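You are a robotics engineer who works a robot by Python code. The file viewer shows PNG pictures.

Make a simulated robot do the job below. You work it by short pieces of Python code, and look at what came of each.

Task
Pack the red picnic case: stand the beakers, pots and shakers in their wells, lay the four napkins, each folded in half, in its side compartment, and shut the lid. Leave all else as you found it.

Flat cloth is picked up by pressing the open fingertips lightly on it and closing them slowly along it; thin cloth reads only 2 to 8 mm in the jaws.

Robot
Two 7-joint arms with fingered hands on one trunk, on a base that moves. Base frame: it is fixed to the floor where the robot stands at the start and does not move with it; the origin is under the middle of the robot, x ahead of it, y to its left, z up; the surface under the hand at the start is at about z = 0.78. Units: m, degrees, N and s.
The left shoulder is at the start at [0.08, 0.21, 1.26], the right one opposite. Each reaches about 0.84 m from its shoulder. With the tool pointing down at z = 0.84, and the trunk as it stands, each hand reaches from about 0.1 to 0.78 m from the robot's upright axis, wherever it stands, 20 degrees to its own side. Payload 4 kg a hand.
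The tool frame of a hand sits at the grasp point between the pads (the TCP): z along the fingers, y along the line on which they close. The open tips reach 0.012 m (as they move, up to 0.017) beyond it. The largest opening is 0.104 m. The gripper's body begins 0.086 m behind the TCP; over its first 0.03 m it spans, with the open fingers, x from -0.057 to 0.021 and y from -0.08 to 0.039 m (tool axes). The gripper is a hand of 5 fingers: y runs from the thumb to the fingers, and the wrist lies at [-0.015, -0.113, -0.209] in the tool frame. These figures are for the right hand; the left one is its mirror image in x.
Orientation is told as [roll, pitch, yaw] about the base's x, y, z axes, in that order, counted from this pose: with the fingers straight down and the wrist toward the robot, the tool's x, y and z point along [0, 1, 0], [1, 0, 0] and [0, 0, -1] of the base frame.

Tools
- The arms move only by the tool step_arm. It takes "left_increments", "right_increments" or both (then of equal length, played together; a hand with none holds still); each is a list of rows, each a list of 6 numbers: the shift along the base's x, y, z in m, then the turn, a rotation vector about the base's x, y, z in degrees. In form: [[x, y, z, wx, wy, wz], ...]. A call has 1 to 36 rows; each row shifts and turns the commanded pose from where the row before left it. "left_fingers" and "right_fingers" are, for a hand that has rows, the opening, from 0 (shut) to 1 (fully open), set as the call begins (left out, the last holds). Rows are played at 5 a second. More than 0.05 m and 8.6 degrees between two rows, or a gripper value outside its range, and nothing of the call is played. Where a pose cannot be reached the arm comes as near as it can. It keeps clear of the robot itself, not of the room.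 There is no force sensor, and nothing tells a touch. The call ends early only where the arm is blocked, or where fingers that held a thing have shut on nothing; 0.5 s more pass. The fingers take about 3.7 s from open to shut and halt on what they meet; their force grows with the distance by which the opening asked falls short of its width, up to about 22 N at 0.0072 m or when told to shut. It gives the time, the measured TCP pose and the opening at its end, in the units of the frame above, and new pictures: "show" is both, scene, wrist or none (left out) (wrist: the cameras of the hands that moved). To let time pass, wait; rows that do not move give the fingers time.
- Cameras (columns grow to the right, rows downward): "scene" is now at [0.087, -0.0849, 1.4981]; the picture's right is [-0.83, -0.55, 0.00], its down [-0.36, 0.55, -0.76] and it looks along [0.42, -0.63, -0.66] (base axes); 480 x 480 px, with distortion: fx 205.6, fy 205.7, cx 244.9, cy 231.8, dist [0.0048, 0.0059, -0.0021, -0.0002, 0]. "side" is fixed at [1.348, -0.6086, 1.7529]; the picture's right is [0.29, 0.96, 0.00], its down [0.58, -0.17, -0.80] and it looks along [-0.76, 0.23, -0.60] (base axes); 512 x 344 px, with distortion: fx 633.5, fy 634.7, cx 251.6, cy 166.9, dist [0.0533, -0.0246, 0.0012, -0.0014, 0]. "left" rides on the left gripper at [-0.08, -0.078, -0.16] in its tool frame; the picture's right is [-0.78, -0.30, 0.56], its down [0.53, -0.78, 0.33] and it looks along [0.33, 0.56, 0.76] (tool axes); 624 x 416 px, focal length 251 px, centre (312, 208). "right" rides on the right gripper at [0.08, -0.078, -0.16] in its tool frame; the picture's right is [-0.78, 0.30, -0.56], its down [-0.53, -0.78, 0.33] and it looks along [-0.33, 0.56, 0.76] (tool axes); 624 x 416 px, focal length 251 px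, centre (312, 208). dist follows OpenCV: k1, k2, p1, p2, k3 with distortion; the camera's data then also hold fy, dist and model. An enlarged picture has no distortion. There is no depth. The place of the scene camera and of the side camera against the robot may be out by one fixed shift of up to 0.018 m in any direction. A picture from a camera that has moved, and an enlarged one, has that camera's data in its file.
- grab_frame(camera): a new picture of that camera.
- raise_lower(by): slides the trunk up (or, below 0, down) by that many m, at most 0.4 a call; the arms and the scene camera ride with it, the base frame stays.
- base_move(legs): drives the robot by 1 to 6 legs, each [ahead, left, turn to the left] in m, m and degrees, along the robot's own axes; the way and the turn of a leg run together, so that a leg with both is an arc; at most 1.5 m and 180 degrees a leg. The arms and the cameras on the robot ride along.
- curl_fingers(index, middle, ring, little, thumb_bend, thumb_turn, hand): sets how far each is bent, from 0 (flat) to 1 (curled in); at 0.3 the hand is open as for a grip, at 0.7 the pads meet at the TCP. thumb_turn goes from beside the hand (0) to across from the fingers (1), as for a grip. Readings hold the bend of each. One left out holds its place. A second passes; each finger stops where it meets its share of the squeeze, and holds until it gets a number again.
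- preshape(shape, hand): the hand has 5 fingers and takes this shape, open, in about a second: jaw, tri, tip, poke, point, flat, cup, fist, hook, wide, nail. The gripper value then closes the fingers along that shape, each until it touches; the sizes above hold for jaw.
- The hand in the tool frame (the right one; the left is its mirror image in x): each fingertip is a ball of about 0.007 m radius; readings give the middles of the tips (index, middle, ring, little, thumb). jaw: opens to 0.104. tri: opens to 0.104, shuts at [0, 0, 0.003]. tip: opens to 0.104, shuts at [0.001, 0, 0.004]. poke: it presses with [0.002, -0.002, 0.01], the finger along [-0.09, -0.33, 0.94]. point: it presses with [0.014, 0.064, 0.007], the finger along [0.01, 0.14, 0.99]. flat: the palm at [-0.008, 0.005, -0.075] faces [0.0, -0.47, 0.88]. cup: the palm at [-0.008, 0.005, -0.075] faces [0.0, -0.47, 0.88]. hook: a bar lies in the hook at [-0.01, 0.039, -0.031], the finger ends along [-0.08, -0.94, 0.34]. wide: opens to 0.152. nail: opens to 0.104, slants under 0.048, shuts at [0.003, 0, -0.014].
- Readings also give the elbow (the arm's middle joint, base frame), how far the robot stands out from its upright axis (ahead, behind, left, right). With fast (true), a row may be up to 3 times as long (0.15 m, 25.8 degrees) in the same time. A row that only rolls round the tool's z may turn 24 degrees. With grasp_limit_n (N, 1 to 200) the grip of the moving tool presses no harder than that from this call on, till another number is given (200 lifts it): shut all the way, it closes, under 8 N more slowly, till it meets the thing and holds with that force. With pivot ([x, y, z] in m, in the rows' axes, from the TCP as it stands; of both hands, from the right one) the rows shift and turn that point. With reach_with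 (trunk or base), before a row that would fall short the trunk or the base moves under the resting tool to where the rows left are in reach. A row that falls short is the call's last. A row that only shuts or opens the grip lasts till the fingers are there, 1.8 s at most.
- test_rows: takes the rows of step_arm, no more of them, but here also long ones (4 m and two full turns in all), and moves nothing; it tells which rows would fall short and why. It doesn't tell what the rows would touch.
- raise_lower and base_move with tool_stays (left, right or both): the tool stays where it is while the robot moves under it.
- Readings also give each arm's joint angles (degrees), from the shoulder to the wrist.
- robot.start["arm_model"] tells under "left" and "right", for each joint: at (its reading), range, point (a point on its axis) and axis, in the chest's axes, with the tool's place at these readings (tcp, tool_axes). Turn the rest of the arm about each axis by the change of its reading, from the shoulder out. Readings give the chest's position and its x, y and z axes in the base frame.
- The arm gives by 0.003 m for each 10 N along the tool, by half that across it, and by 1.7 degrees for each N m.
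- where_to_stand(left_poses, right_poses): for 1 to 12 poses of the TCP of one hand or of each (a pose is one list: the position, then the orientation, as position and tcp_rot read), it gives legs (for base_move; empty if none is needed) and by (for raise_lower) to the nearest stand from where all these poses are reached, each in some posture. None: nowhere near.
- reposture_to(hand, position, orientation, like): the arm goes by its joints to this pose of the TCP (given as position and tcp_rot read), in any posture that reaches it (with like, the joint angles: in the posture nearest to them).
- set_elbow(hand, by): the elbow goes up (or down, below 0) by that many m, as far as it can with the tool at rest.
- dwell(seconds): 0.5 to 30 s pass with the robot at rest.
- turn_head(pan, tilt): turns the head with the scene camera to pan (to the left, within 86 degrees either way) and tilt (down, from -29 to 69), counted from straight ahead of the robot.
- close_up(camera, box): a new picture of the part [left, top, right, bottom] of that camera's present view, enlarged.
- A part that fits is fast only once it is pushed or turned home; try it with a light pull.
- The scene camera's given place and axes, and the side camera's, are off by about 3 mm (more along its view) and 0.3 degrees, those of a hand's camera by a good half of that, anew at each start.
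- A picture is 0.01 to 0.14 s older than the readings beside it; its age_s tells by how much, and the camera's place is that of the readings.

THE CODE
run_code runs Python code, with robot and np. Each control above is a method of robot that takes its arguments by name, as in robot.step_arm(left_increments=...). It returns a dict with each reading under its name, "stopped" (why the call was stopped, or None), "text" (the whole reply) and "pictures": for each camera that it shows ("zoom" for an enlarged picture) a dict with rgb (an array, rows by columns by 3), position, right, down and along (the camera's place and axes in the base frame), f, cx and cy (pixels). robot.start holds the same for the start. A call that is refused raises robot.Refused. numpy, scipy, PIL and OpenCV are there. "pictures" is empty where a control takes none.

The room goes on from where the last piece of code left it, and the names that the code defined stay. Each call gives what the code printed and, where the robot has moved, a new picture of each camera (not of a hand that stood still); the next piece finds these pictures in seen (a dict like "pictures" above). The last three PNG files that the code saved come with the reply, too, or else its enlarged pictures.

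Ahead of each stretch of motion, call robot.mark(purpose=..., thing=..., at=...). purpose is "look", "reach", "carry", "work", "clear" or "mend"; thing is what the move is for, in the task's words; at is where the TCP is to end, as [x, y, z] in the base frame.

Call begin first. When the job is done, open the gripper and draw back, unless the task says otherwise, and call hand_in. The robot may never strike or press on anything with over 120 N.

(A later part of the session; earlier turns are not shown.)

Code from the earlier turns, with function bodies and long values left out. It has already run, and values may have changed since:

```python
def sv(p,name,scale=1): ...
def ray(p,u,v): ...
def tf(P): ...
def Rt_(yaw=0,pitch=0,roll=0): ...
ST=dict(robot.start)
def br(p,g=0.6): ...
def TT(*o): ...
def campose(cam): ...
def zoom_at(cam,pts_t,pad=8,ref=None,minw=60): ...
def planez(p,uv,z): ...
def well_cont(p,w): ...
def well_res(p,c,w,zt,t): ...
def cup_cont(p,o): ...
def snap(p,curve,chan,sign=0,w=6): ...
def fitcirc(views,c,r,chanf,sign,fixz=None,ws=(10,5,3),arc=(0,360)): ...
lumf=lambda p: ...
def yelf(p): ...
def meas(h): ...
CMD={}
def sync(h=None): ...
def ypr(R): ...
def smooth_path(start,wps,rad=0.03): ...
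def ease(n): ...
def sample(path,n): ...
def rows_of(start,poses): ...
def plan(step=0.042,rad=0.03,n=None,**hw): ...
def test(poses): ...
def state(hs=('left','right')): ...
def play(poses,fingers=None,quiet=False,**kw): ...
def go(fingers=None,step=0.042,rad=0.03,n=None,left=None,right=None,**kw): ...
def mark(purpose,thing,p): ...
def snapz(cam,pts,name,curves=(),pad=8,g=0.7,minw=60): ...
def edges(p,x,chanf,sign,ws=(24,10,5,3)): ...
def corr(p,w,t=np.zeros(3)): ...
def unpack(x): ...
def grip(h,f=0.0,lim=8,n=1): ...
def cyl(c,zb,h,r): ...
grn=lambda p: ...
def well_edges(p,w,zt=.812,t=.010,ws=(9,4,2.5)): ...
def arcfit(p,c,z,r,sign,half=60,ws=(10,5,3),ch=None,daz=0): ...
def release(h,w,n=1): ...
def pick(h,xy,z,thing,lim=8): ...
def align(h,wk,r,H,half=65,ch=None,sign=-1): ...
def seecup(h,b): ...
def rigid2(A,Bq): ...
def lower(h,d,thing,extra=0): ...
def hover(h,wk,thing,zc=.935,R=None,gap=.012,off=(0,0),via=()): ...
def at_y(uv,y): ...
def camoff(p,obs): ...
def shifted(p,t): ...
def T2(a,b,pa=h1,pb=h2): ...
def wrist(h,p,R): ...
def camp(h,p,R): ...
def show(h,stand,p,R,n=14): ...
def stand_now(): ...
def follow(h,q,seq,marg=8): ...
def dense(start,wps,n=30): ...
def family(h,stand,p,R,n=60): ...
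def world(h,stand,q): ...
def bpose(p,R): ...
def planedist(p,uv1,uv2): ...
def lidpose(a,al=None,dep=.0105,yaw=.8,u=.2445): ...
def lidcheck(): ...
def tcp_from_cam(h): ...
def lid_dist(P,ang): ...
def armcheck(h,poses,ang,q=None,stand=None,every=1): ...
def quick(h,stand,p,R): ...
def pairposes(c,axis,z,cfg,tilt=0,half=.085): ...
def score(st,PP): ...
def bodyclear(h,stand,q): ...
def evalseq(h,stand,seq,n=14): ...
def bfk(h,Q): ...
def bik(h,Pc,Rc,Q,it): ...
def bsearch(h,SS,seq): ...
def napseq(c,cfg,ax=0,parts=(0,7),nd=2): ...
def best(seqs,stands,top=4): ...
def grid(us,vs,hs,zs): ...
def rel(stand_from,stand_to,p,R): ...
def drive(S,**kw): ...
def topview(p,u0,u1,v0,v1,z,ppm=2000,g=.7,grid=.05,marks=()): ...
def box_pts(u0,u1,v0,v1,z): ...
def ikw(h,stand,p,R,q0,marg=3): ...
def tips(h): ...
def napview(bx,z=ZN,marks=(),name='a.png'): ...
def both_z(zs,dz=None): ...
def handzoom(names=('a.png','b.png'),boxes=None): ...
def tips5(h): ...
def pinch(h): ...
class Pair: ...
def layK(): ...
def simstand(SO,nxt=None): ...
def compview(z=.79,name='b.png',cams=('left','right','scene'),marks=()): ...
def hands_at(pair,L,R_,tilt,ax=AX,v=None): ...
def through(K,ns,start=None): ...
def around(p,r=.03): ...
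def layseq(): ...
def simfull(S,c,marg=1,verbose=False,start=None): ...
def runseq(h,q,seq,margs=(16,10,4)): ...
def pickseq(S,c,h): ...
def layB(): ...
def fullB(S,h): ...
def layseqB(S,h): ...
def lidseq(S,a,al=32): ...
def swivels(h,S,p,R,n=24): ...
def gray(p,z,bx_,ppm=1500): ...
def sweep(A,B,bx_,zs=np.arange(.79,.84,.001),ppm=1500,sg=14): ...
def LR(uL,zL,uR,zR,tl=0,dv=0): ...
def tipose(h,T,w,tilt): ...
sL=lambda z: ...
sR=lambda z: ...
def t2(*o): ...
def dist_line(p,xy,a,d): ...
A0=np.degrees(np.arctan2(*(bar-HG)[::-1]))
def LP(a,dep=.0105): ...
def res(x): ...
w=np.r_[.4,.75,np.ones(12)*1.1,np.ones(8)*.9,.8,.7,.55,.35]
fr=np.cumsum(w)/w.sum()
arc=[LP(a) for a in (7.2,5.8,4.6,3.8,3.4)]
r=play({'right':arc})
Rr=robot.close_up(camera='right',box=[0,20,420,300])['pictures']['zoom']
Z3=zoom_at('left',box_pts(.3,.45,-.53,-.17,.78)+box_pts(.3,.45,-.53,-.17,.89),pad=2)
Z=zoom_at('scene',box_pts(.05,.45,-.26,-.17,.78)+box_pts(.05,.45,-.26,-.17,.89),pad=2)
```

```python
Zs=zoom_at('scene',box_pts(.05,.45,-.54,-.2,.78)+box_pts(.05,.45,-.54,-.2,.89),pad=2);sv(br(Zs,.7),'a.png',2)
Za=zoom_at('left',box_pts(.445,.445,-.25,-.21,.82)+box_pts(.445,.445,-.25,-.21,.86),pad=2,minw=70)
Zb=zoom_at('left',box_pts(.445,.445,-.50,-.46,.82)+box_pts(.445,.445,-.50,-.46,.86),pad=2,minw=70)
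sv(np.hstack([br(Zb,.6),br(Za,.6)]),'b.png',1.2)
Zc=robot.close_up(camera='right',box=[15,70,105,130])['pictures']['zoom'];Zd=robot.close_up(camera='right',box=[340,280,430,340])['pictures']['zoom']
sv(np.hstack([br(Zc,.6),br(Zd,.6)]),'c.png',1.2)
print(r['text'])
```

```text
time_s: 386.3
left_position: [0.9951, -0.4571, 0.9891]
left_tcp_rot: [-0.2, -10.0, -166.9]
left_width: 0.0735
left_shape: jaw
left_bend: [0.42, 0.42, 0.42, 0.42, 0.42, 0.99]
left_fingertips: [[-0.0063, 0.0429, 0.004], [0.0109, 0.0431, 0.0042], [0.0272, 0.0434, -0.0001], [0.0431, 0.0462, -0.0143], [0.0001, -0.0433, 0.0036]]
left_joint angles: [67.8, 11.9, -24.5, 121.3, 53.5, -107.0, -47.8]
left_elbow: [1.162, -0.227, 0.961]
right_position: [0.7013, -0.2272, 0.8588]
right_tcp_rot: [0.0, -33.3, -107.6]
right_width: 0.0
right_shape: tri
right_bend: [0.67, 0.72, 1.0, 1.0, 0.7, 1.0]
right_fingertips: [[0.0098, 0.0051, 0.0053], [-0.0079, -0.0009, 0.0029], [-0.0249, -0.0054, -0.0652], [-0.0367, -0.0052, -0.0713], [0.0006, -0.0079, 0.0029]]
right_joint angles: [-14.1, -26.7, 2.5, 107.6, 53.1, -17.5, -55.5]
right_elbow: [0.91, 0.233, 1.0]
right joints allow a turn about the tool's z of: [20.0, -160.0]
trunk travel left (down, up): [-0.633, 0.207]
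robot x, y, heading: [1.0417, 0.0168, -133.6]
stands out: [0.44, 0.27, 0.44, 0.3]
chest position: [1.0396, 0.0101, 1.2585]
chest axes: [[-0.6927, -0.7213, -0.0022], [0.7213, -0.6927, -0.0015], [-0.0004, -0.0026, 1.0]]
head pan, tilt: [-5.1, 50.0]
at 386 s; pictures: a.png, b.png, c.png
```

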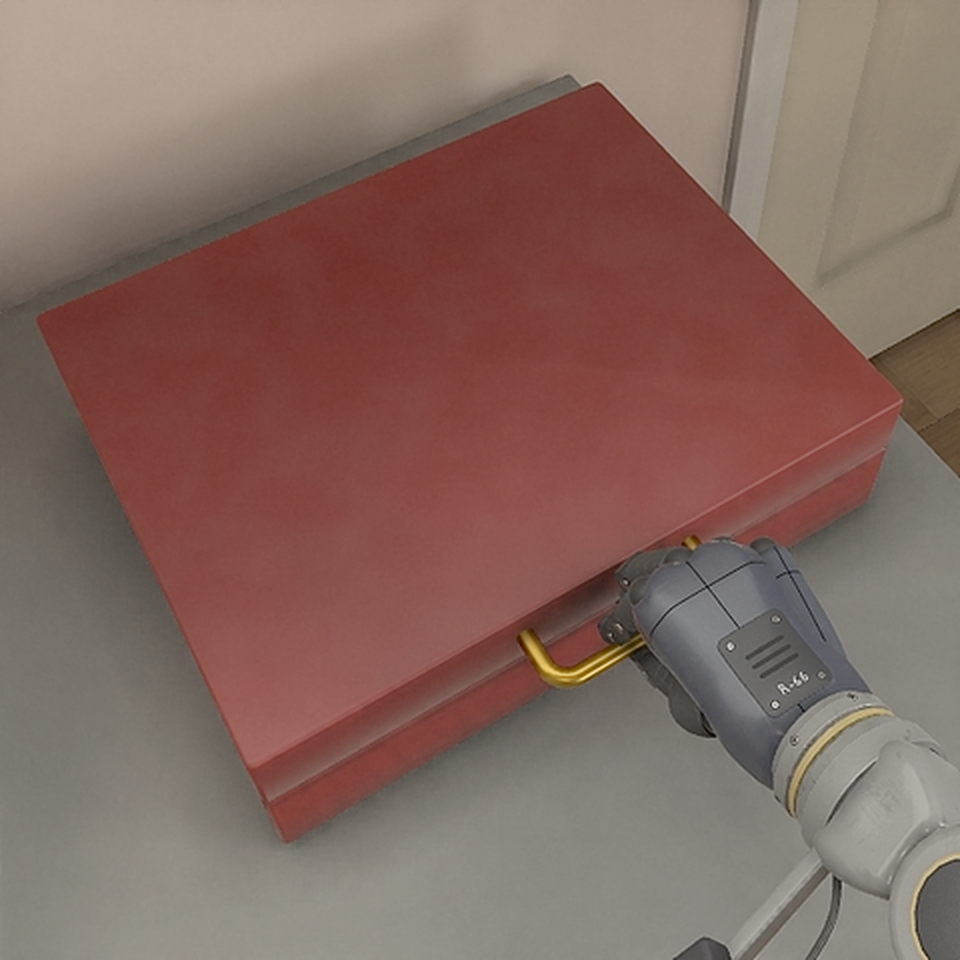

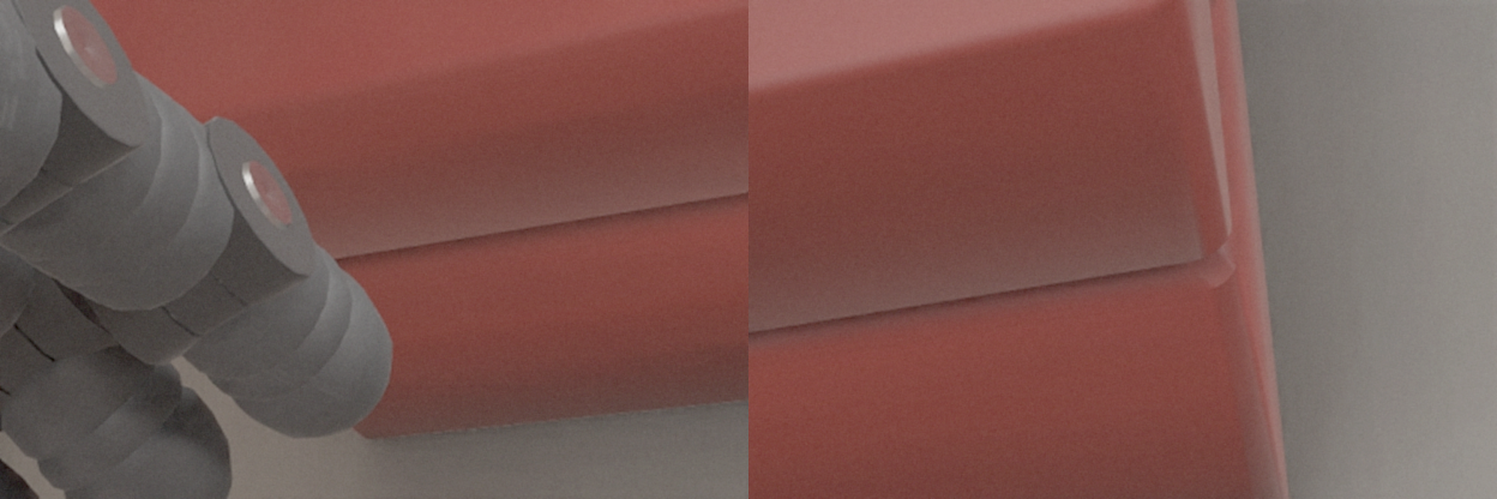

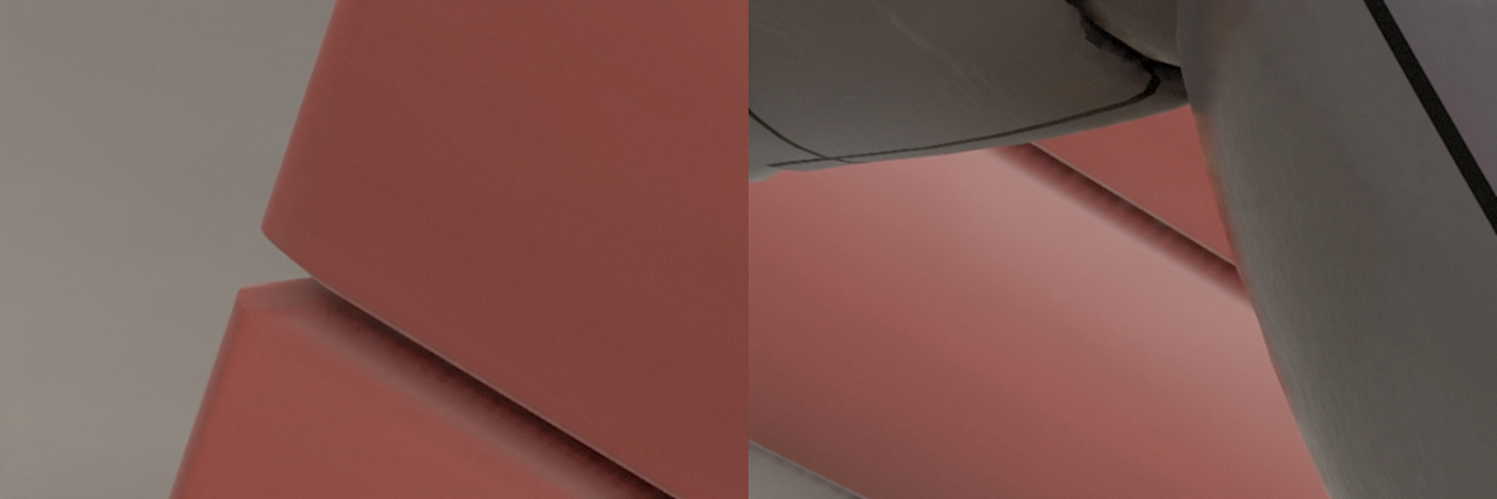

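```python
print('front-left',t2((Rr,206,42),(Zs,249,765)),t2((Rr,206,42),(Z3,930,503)))
print('rear-left',t2((Rr,640,119),(Zs,37,318)))
print('rear-right',t2((Z3,216,121),(Zs,598,82)))
# level check from one camera: lid heights along the side face
from scipy.optimize import brentq
def onu(p,x,y,u=.4445):
    o,d=ray(p,x,y);a=tf(o);b=tf(o+d)-a;return a+b*(u-a[0])/b[0]
for nm,p,xy in [('back seam',Zb,(400,250)),('back seam',Zb,(740,194)),('front seam',Za,(10,331)),('front seam',Za,(430,264)),('back foot',Zb,(400,433)),('back foot',Zb,(740,401))]:
    print(nm,np.round(onu(p,xy[0]/1.2,xy[1]/1.2),4))
for nm,xy in [('seam',(180,738)),('seam',(560,677)),('seam',(930,617)),('foot',(200,808)),('foot',(580,770)),('foot',(960,730))]:
    print(nm,np.round(onu(Z3,xy[0]/2,xy[1]/2),4))
```

```text
front-left (array([ 0.445, -0.23 ,  0.884]), array([0.0015, 0.0015])) (array([ 0.443, -0.222,  0.885]), array([0.0009, 0.0009]))
rear-left (array([ 0.442, -0.533,  0.883]), array([0.001, 0.001]))
rear-right (array([ 0.058, -0.527,  0.885]), array([0.0017, 0.0017]))
back seam [ 0.4445 -0.4741  0.8414]
back seam [ 0.4445 -0.4096  0.841 ]
front seam [ 0.4445 -0.2665  0.8392]
front seam [ 0.4445 -0.2259  0.8386]
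back foot [ 0.4445 -0.5173  0.7817]
back foot [ 0.4445 -0.4443  0.7793]
seam [ 0.4445 -0.4809  0.8409]
seam [ 0.4445 -0.3251  0.8391]
seam [ 0.4445 -0.2266  0.8383]
foot [ 0.4445 -0.5124  0.7823]
foot [ 0.4445 -0.3392  0.778 ]
foot [ 0.4445 -0.2256  0.7763]
at 386 s; pictures: none, as the robot has not moved
```

```python
p,R=CMD['right']
r=play({'right':[(p+[0,0,-.003],R),(p+[0,0,-.005],R)]});print(r['stopped'],ST['right_fingertips'],ST['chest axes'][2])
Za2=zoom_at('left',box_pts(.445,.445,-.25,-.21,.82)+box_pts(.445,.445,-.25,-.21,.86),pad=2,minw=70)
Zc2=robot.close_up(camera='right',box=[15,70,105,130])['pictures']['zoom']
sv(np.vstack([np.hstack([br(Za,.6),br(Za2,.6)]),np.hstack([br(Zc,.6),br(Zc2,.6)])]),'c.png',1.1)
```

```text
["right joints allow a turn about the tool's z of: [20.0, -160.0]"]
right [ 0.2517 -0.1953  0.857 ] [ -1.1 -33.5   0. ] w 0.0 err [-0.0006 -0.0038  0.0134] q [-15.0, -26.6, 3.2, 107.0, 54.2, -16.9, -56.3] elb [0.32 0.31 1.  ]
None [[0.0109, 0.0042, 0.0052], [-0.0077, -0.0008, 0.0019], [-0.0249, -0.0054, -0.0652], [-0.0367, -0.0052, -0.0713], [0.0016, -0.0055, 0.0023]] [0.0001, -0.0024, 1.0]
at 387 s; pictures: scene, side, c.png
```

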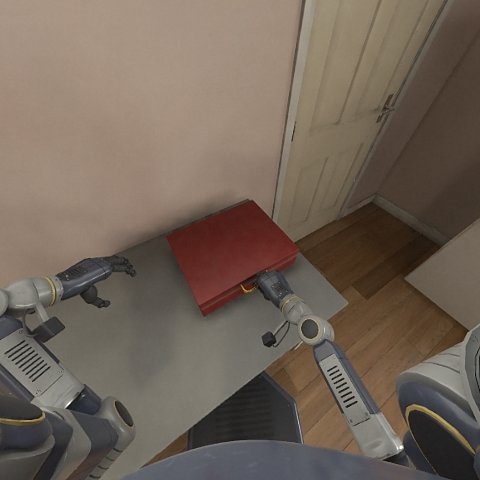

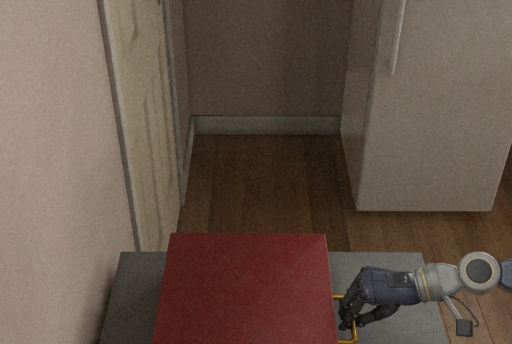

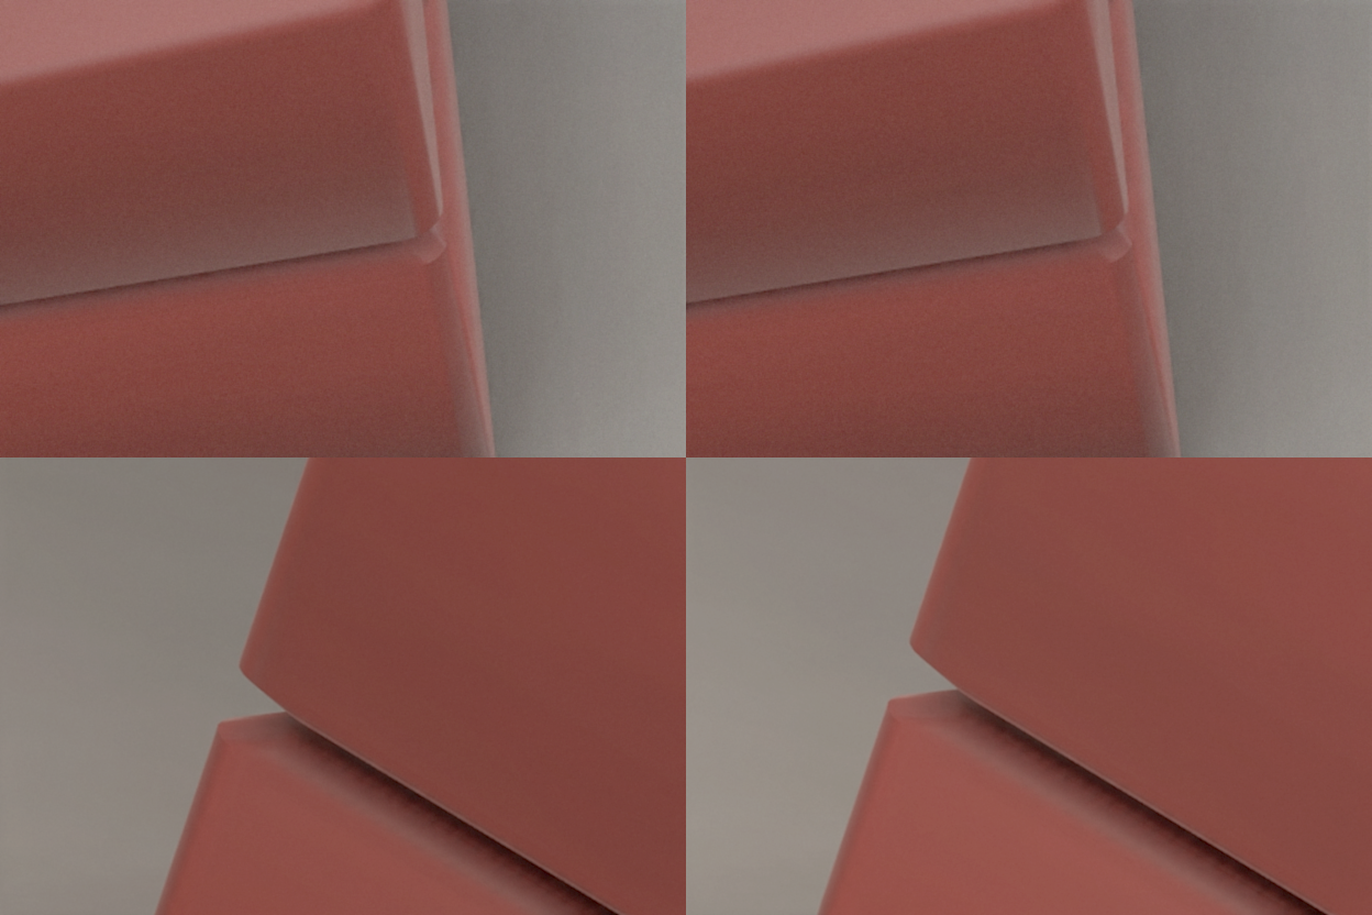

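```python
p,R=CMD['right']
pr=np.array([.2520,-.1895,.857])
seq1=[(np.array([.2522,-.1915,.851]),R),(np.array([.2521,-.191,.855]),R),(pr+[0,-.0005,0],R),(pr,R),(pr,R)]
out=sample(smooth_path((pr,R),[(pr-R[:,2]*.055,R),(np.array([.21,-.15,1.0]),Rt_(-.4,-24))],.025),9)
print(test({'right':seq1+out}))
mark('clear','lid handle',out[-1][0])
r=play({'right':seq1},fingers={'right':.022/.104});print(r['stopped'],ST['right_fingertips'],ST['chest axes'][2])
A1=robot.close_up(camera='right',box=[200,150,440,330])['pictures']['zoom'];sv(br(A1,.7),'a.png',1.5)
Z3=zoom_at('left',box_pts(.2,.31,-.24,-.16,.84)+box_pts(.2,.31,-.24,-.16,.90),pad=2);sv(br(Z3,.7),'b.png',1.5)
```

```text
every row is in reach
right fingertips at the last pose, as now bent (base frame): [[0.682, -0.182, 0.997], [0.666, -0.17, 0.998], [0.659, -0.136, 1.057], [0.648, -0.129, 1.062], [0.676, -0.168, 0.996]]
["right joints allow a turn about the tool's z of: [20.0, -140.0]"]
right [ 0.2517 -0.1879  0.8597] [ -0.5 -32.7  -0.1] w 0.0227 err [-0.0003  0.0016  0.0027] q [-14.0, -27.5, 3.0, 108.5, 52.5, -18.7, -55.1] elb [0.32 0.31 1.  ]
None [[0.0098, 0.0177, 0.0046], [-0.0082, 0.0177, 0.0037], [-0.0248, -0.0059, -0.0562], [-0.0373, -0.0076, -0.0636], [-0.0002, -0.0196, 0.0027]] [-0.0002, -0.0007, 1.0]
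at 389 s; pictures: scene, right, side, a.png, b.png
```

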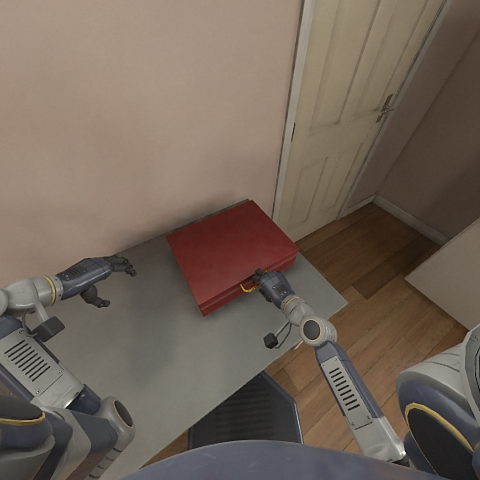

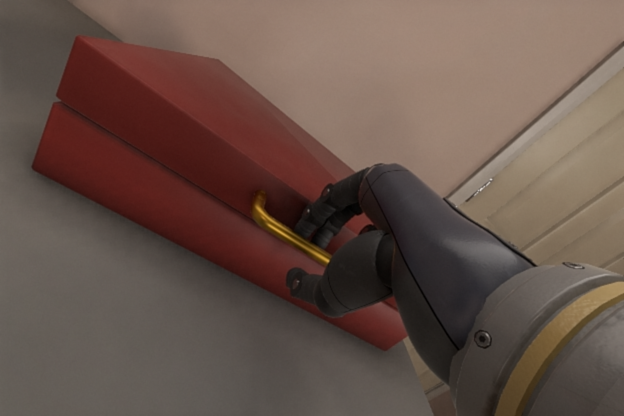

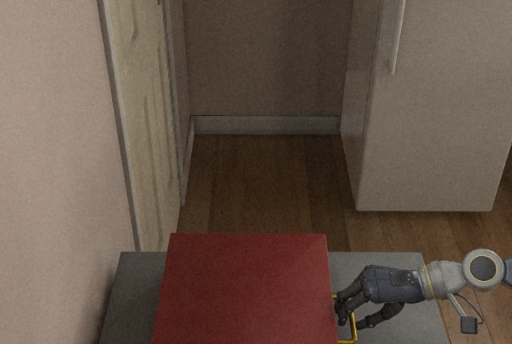

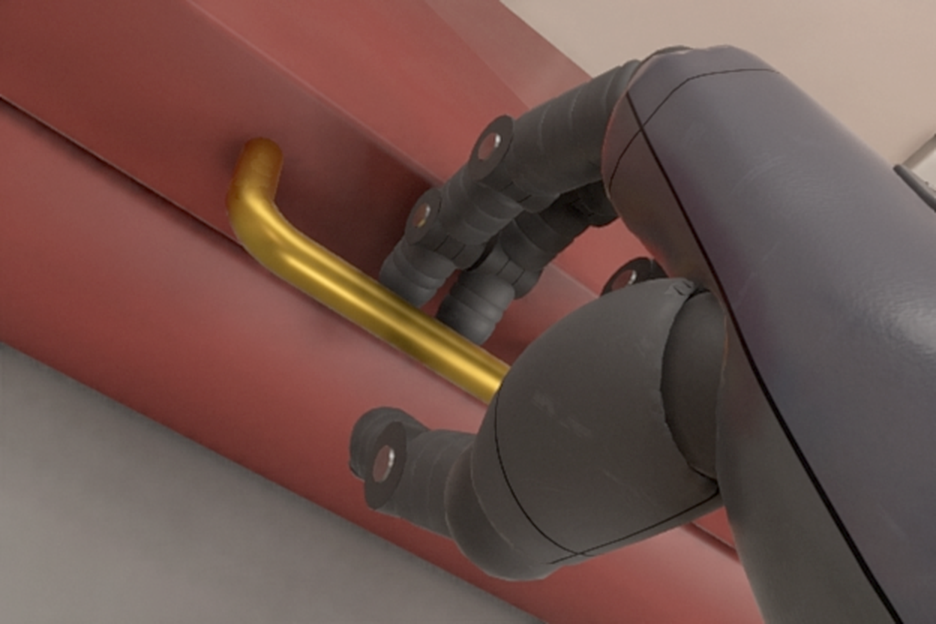

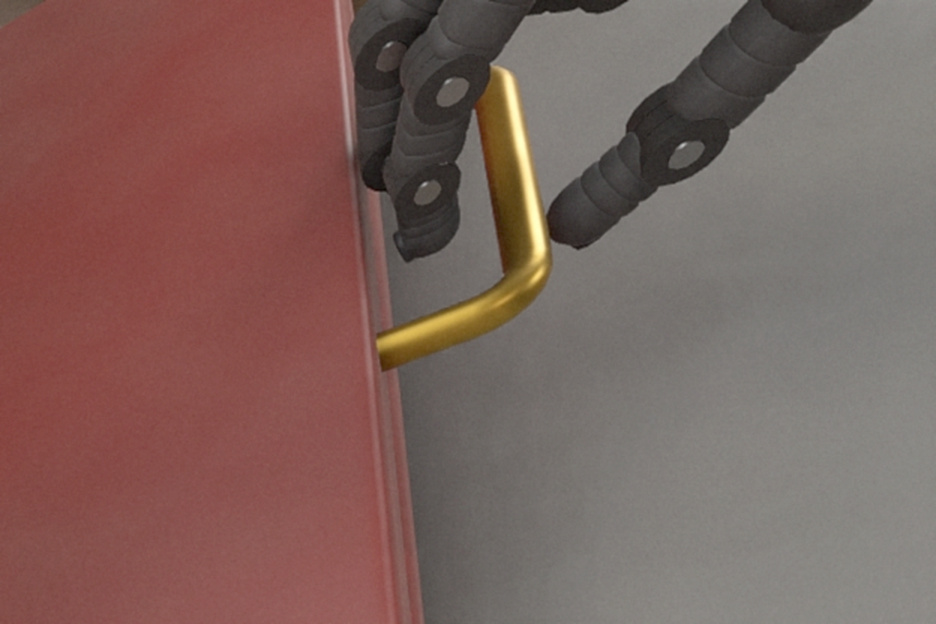

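```python
r=play({'right':out},fingers={'right':.65});print(r['stopped'])
Zs=zoom_at('scene',box_pts(.05,.45,-.54,-.2,.78)+box_pts(.05,.45,-.54,-.2,.89),pad=4);sv(br(Zs,.7),'a.png',2)
Z3=zoom_at('left',box_pts(.3,.45,-.53,-.17,.78)+box_pts(.3,.45,-.53,-.17,.89),pad=2);sv(br(Z3,.7),'b.png',2)
Zc=zoom_at('right',box_pts(.2,.45,-.23,-.2,.78)+box_pts(.2,.45,-.23,-.2,.89),pad=6);sv(br(Zc,.7),'c.png',2)
```

```text
["right joints allow a turn about the tool's z of: [90.0, -60.0]"]
right [ 0.2105 -0.1513  0.9997] [ -0.6 -23.4  -0. ] w 0.068 err [ 0.0005 -0.0013 -0.0003] q [-3.3, -15.5, 10.4, 136.5, 32.7, -67.7, -29.0] elb [0.33 0.25 0.98]
None
at 392 s; pictures: scene, right, side, a.png, b.png, c.png
```

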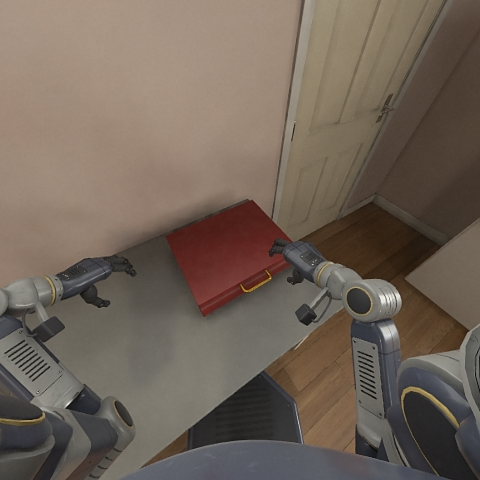

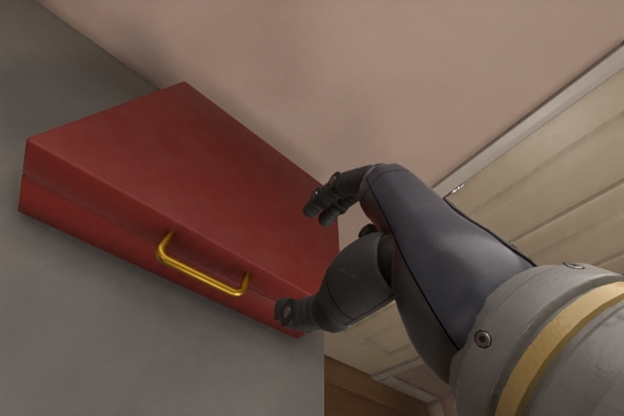

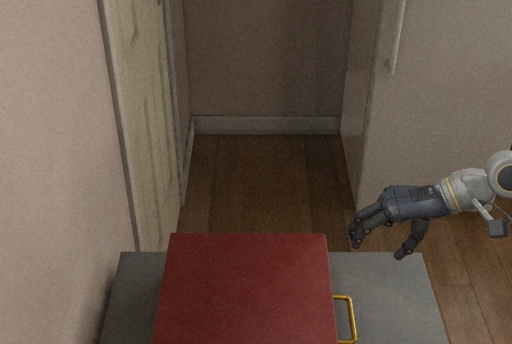

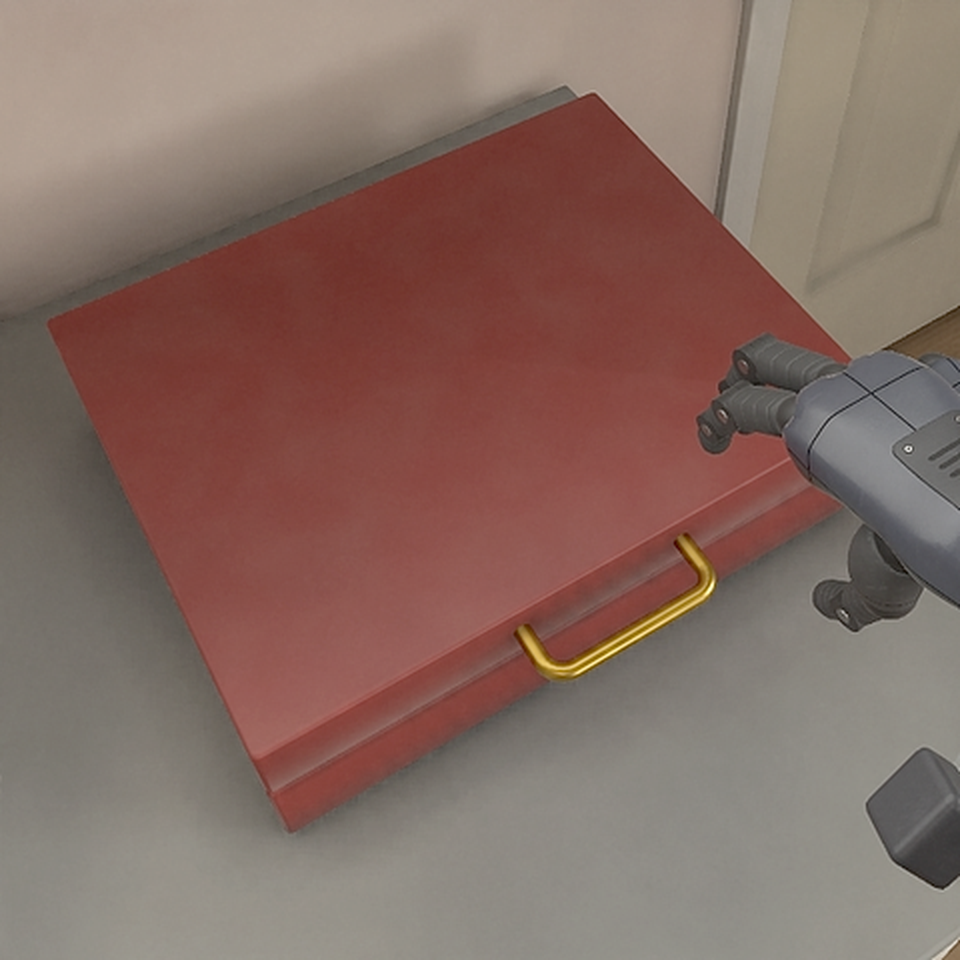

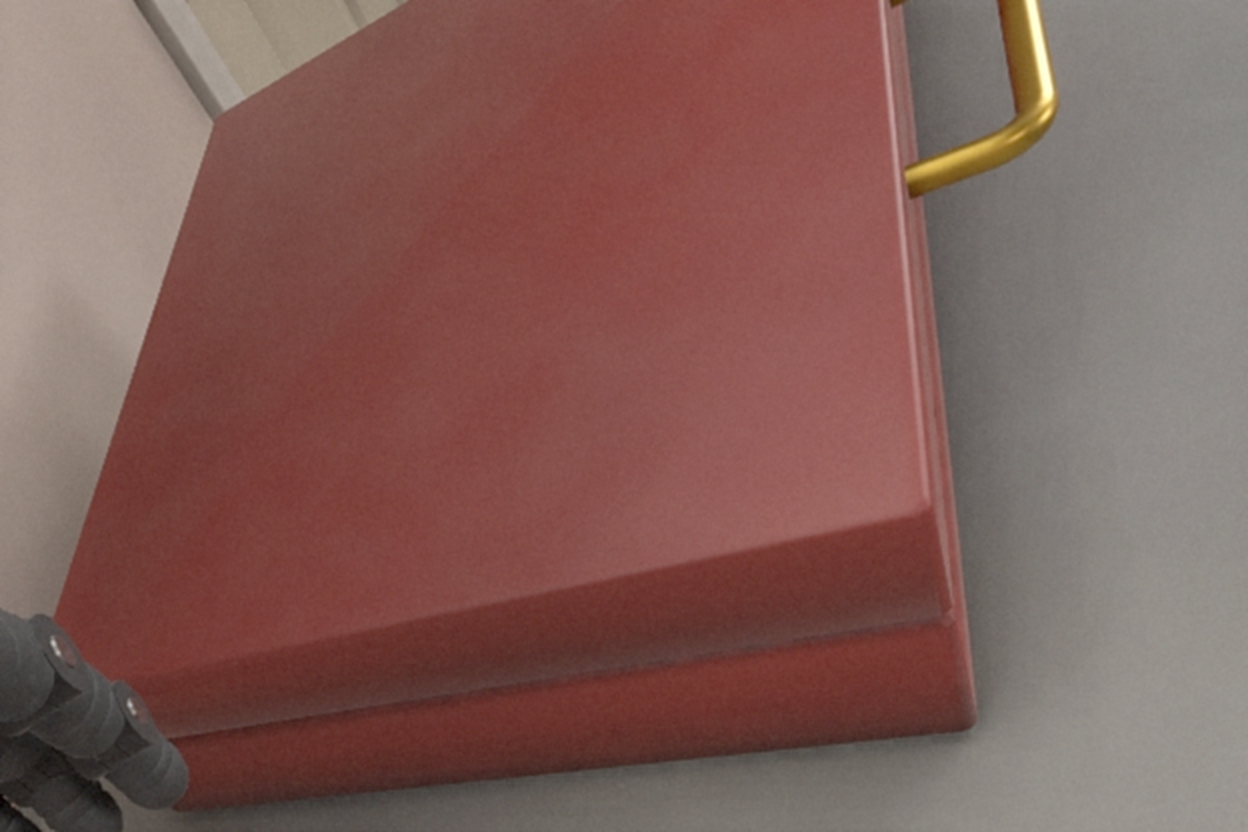

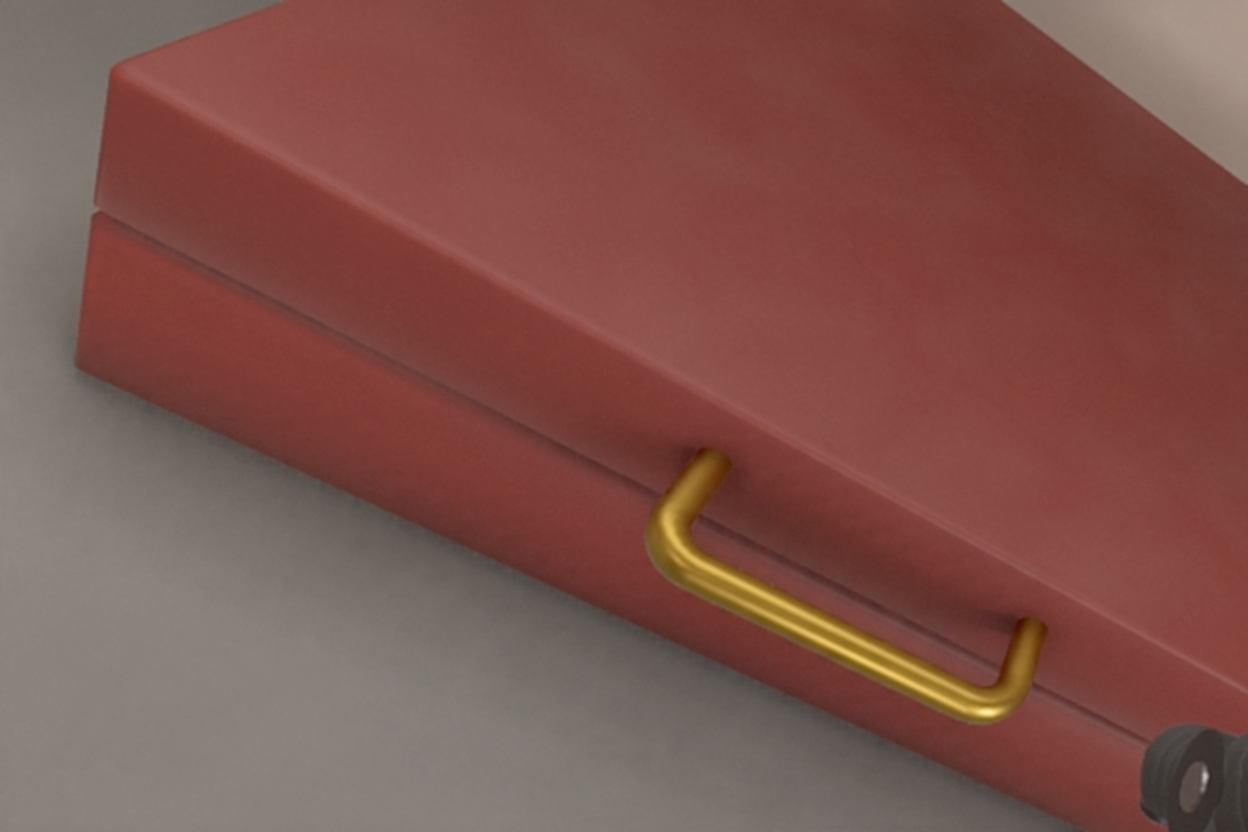

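Request:
hand_in()

```text
Handed in.
```

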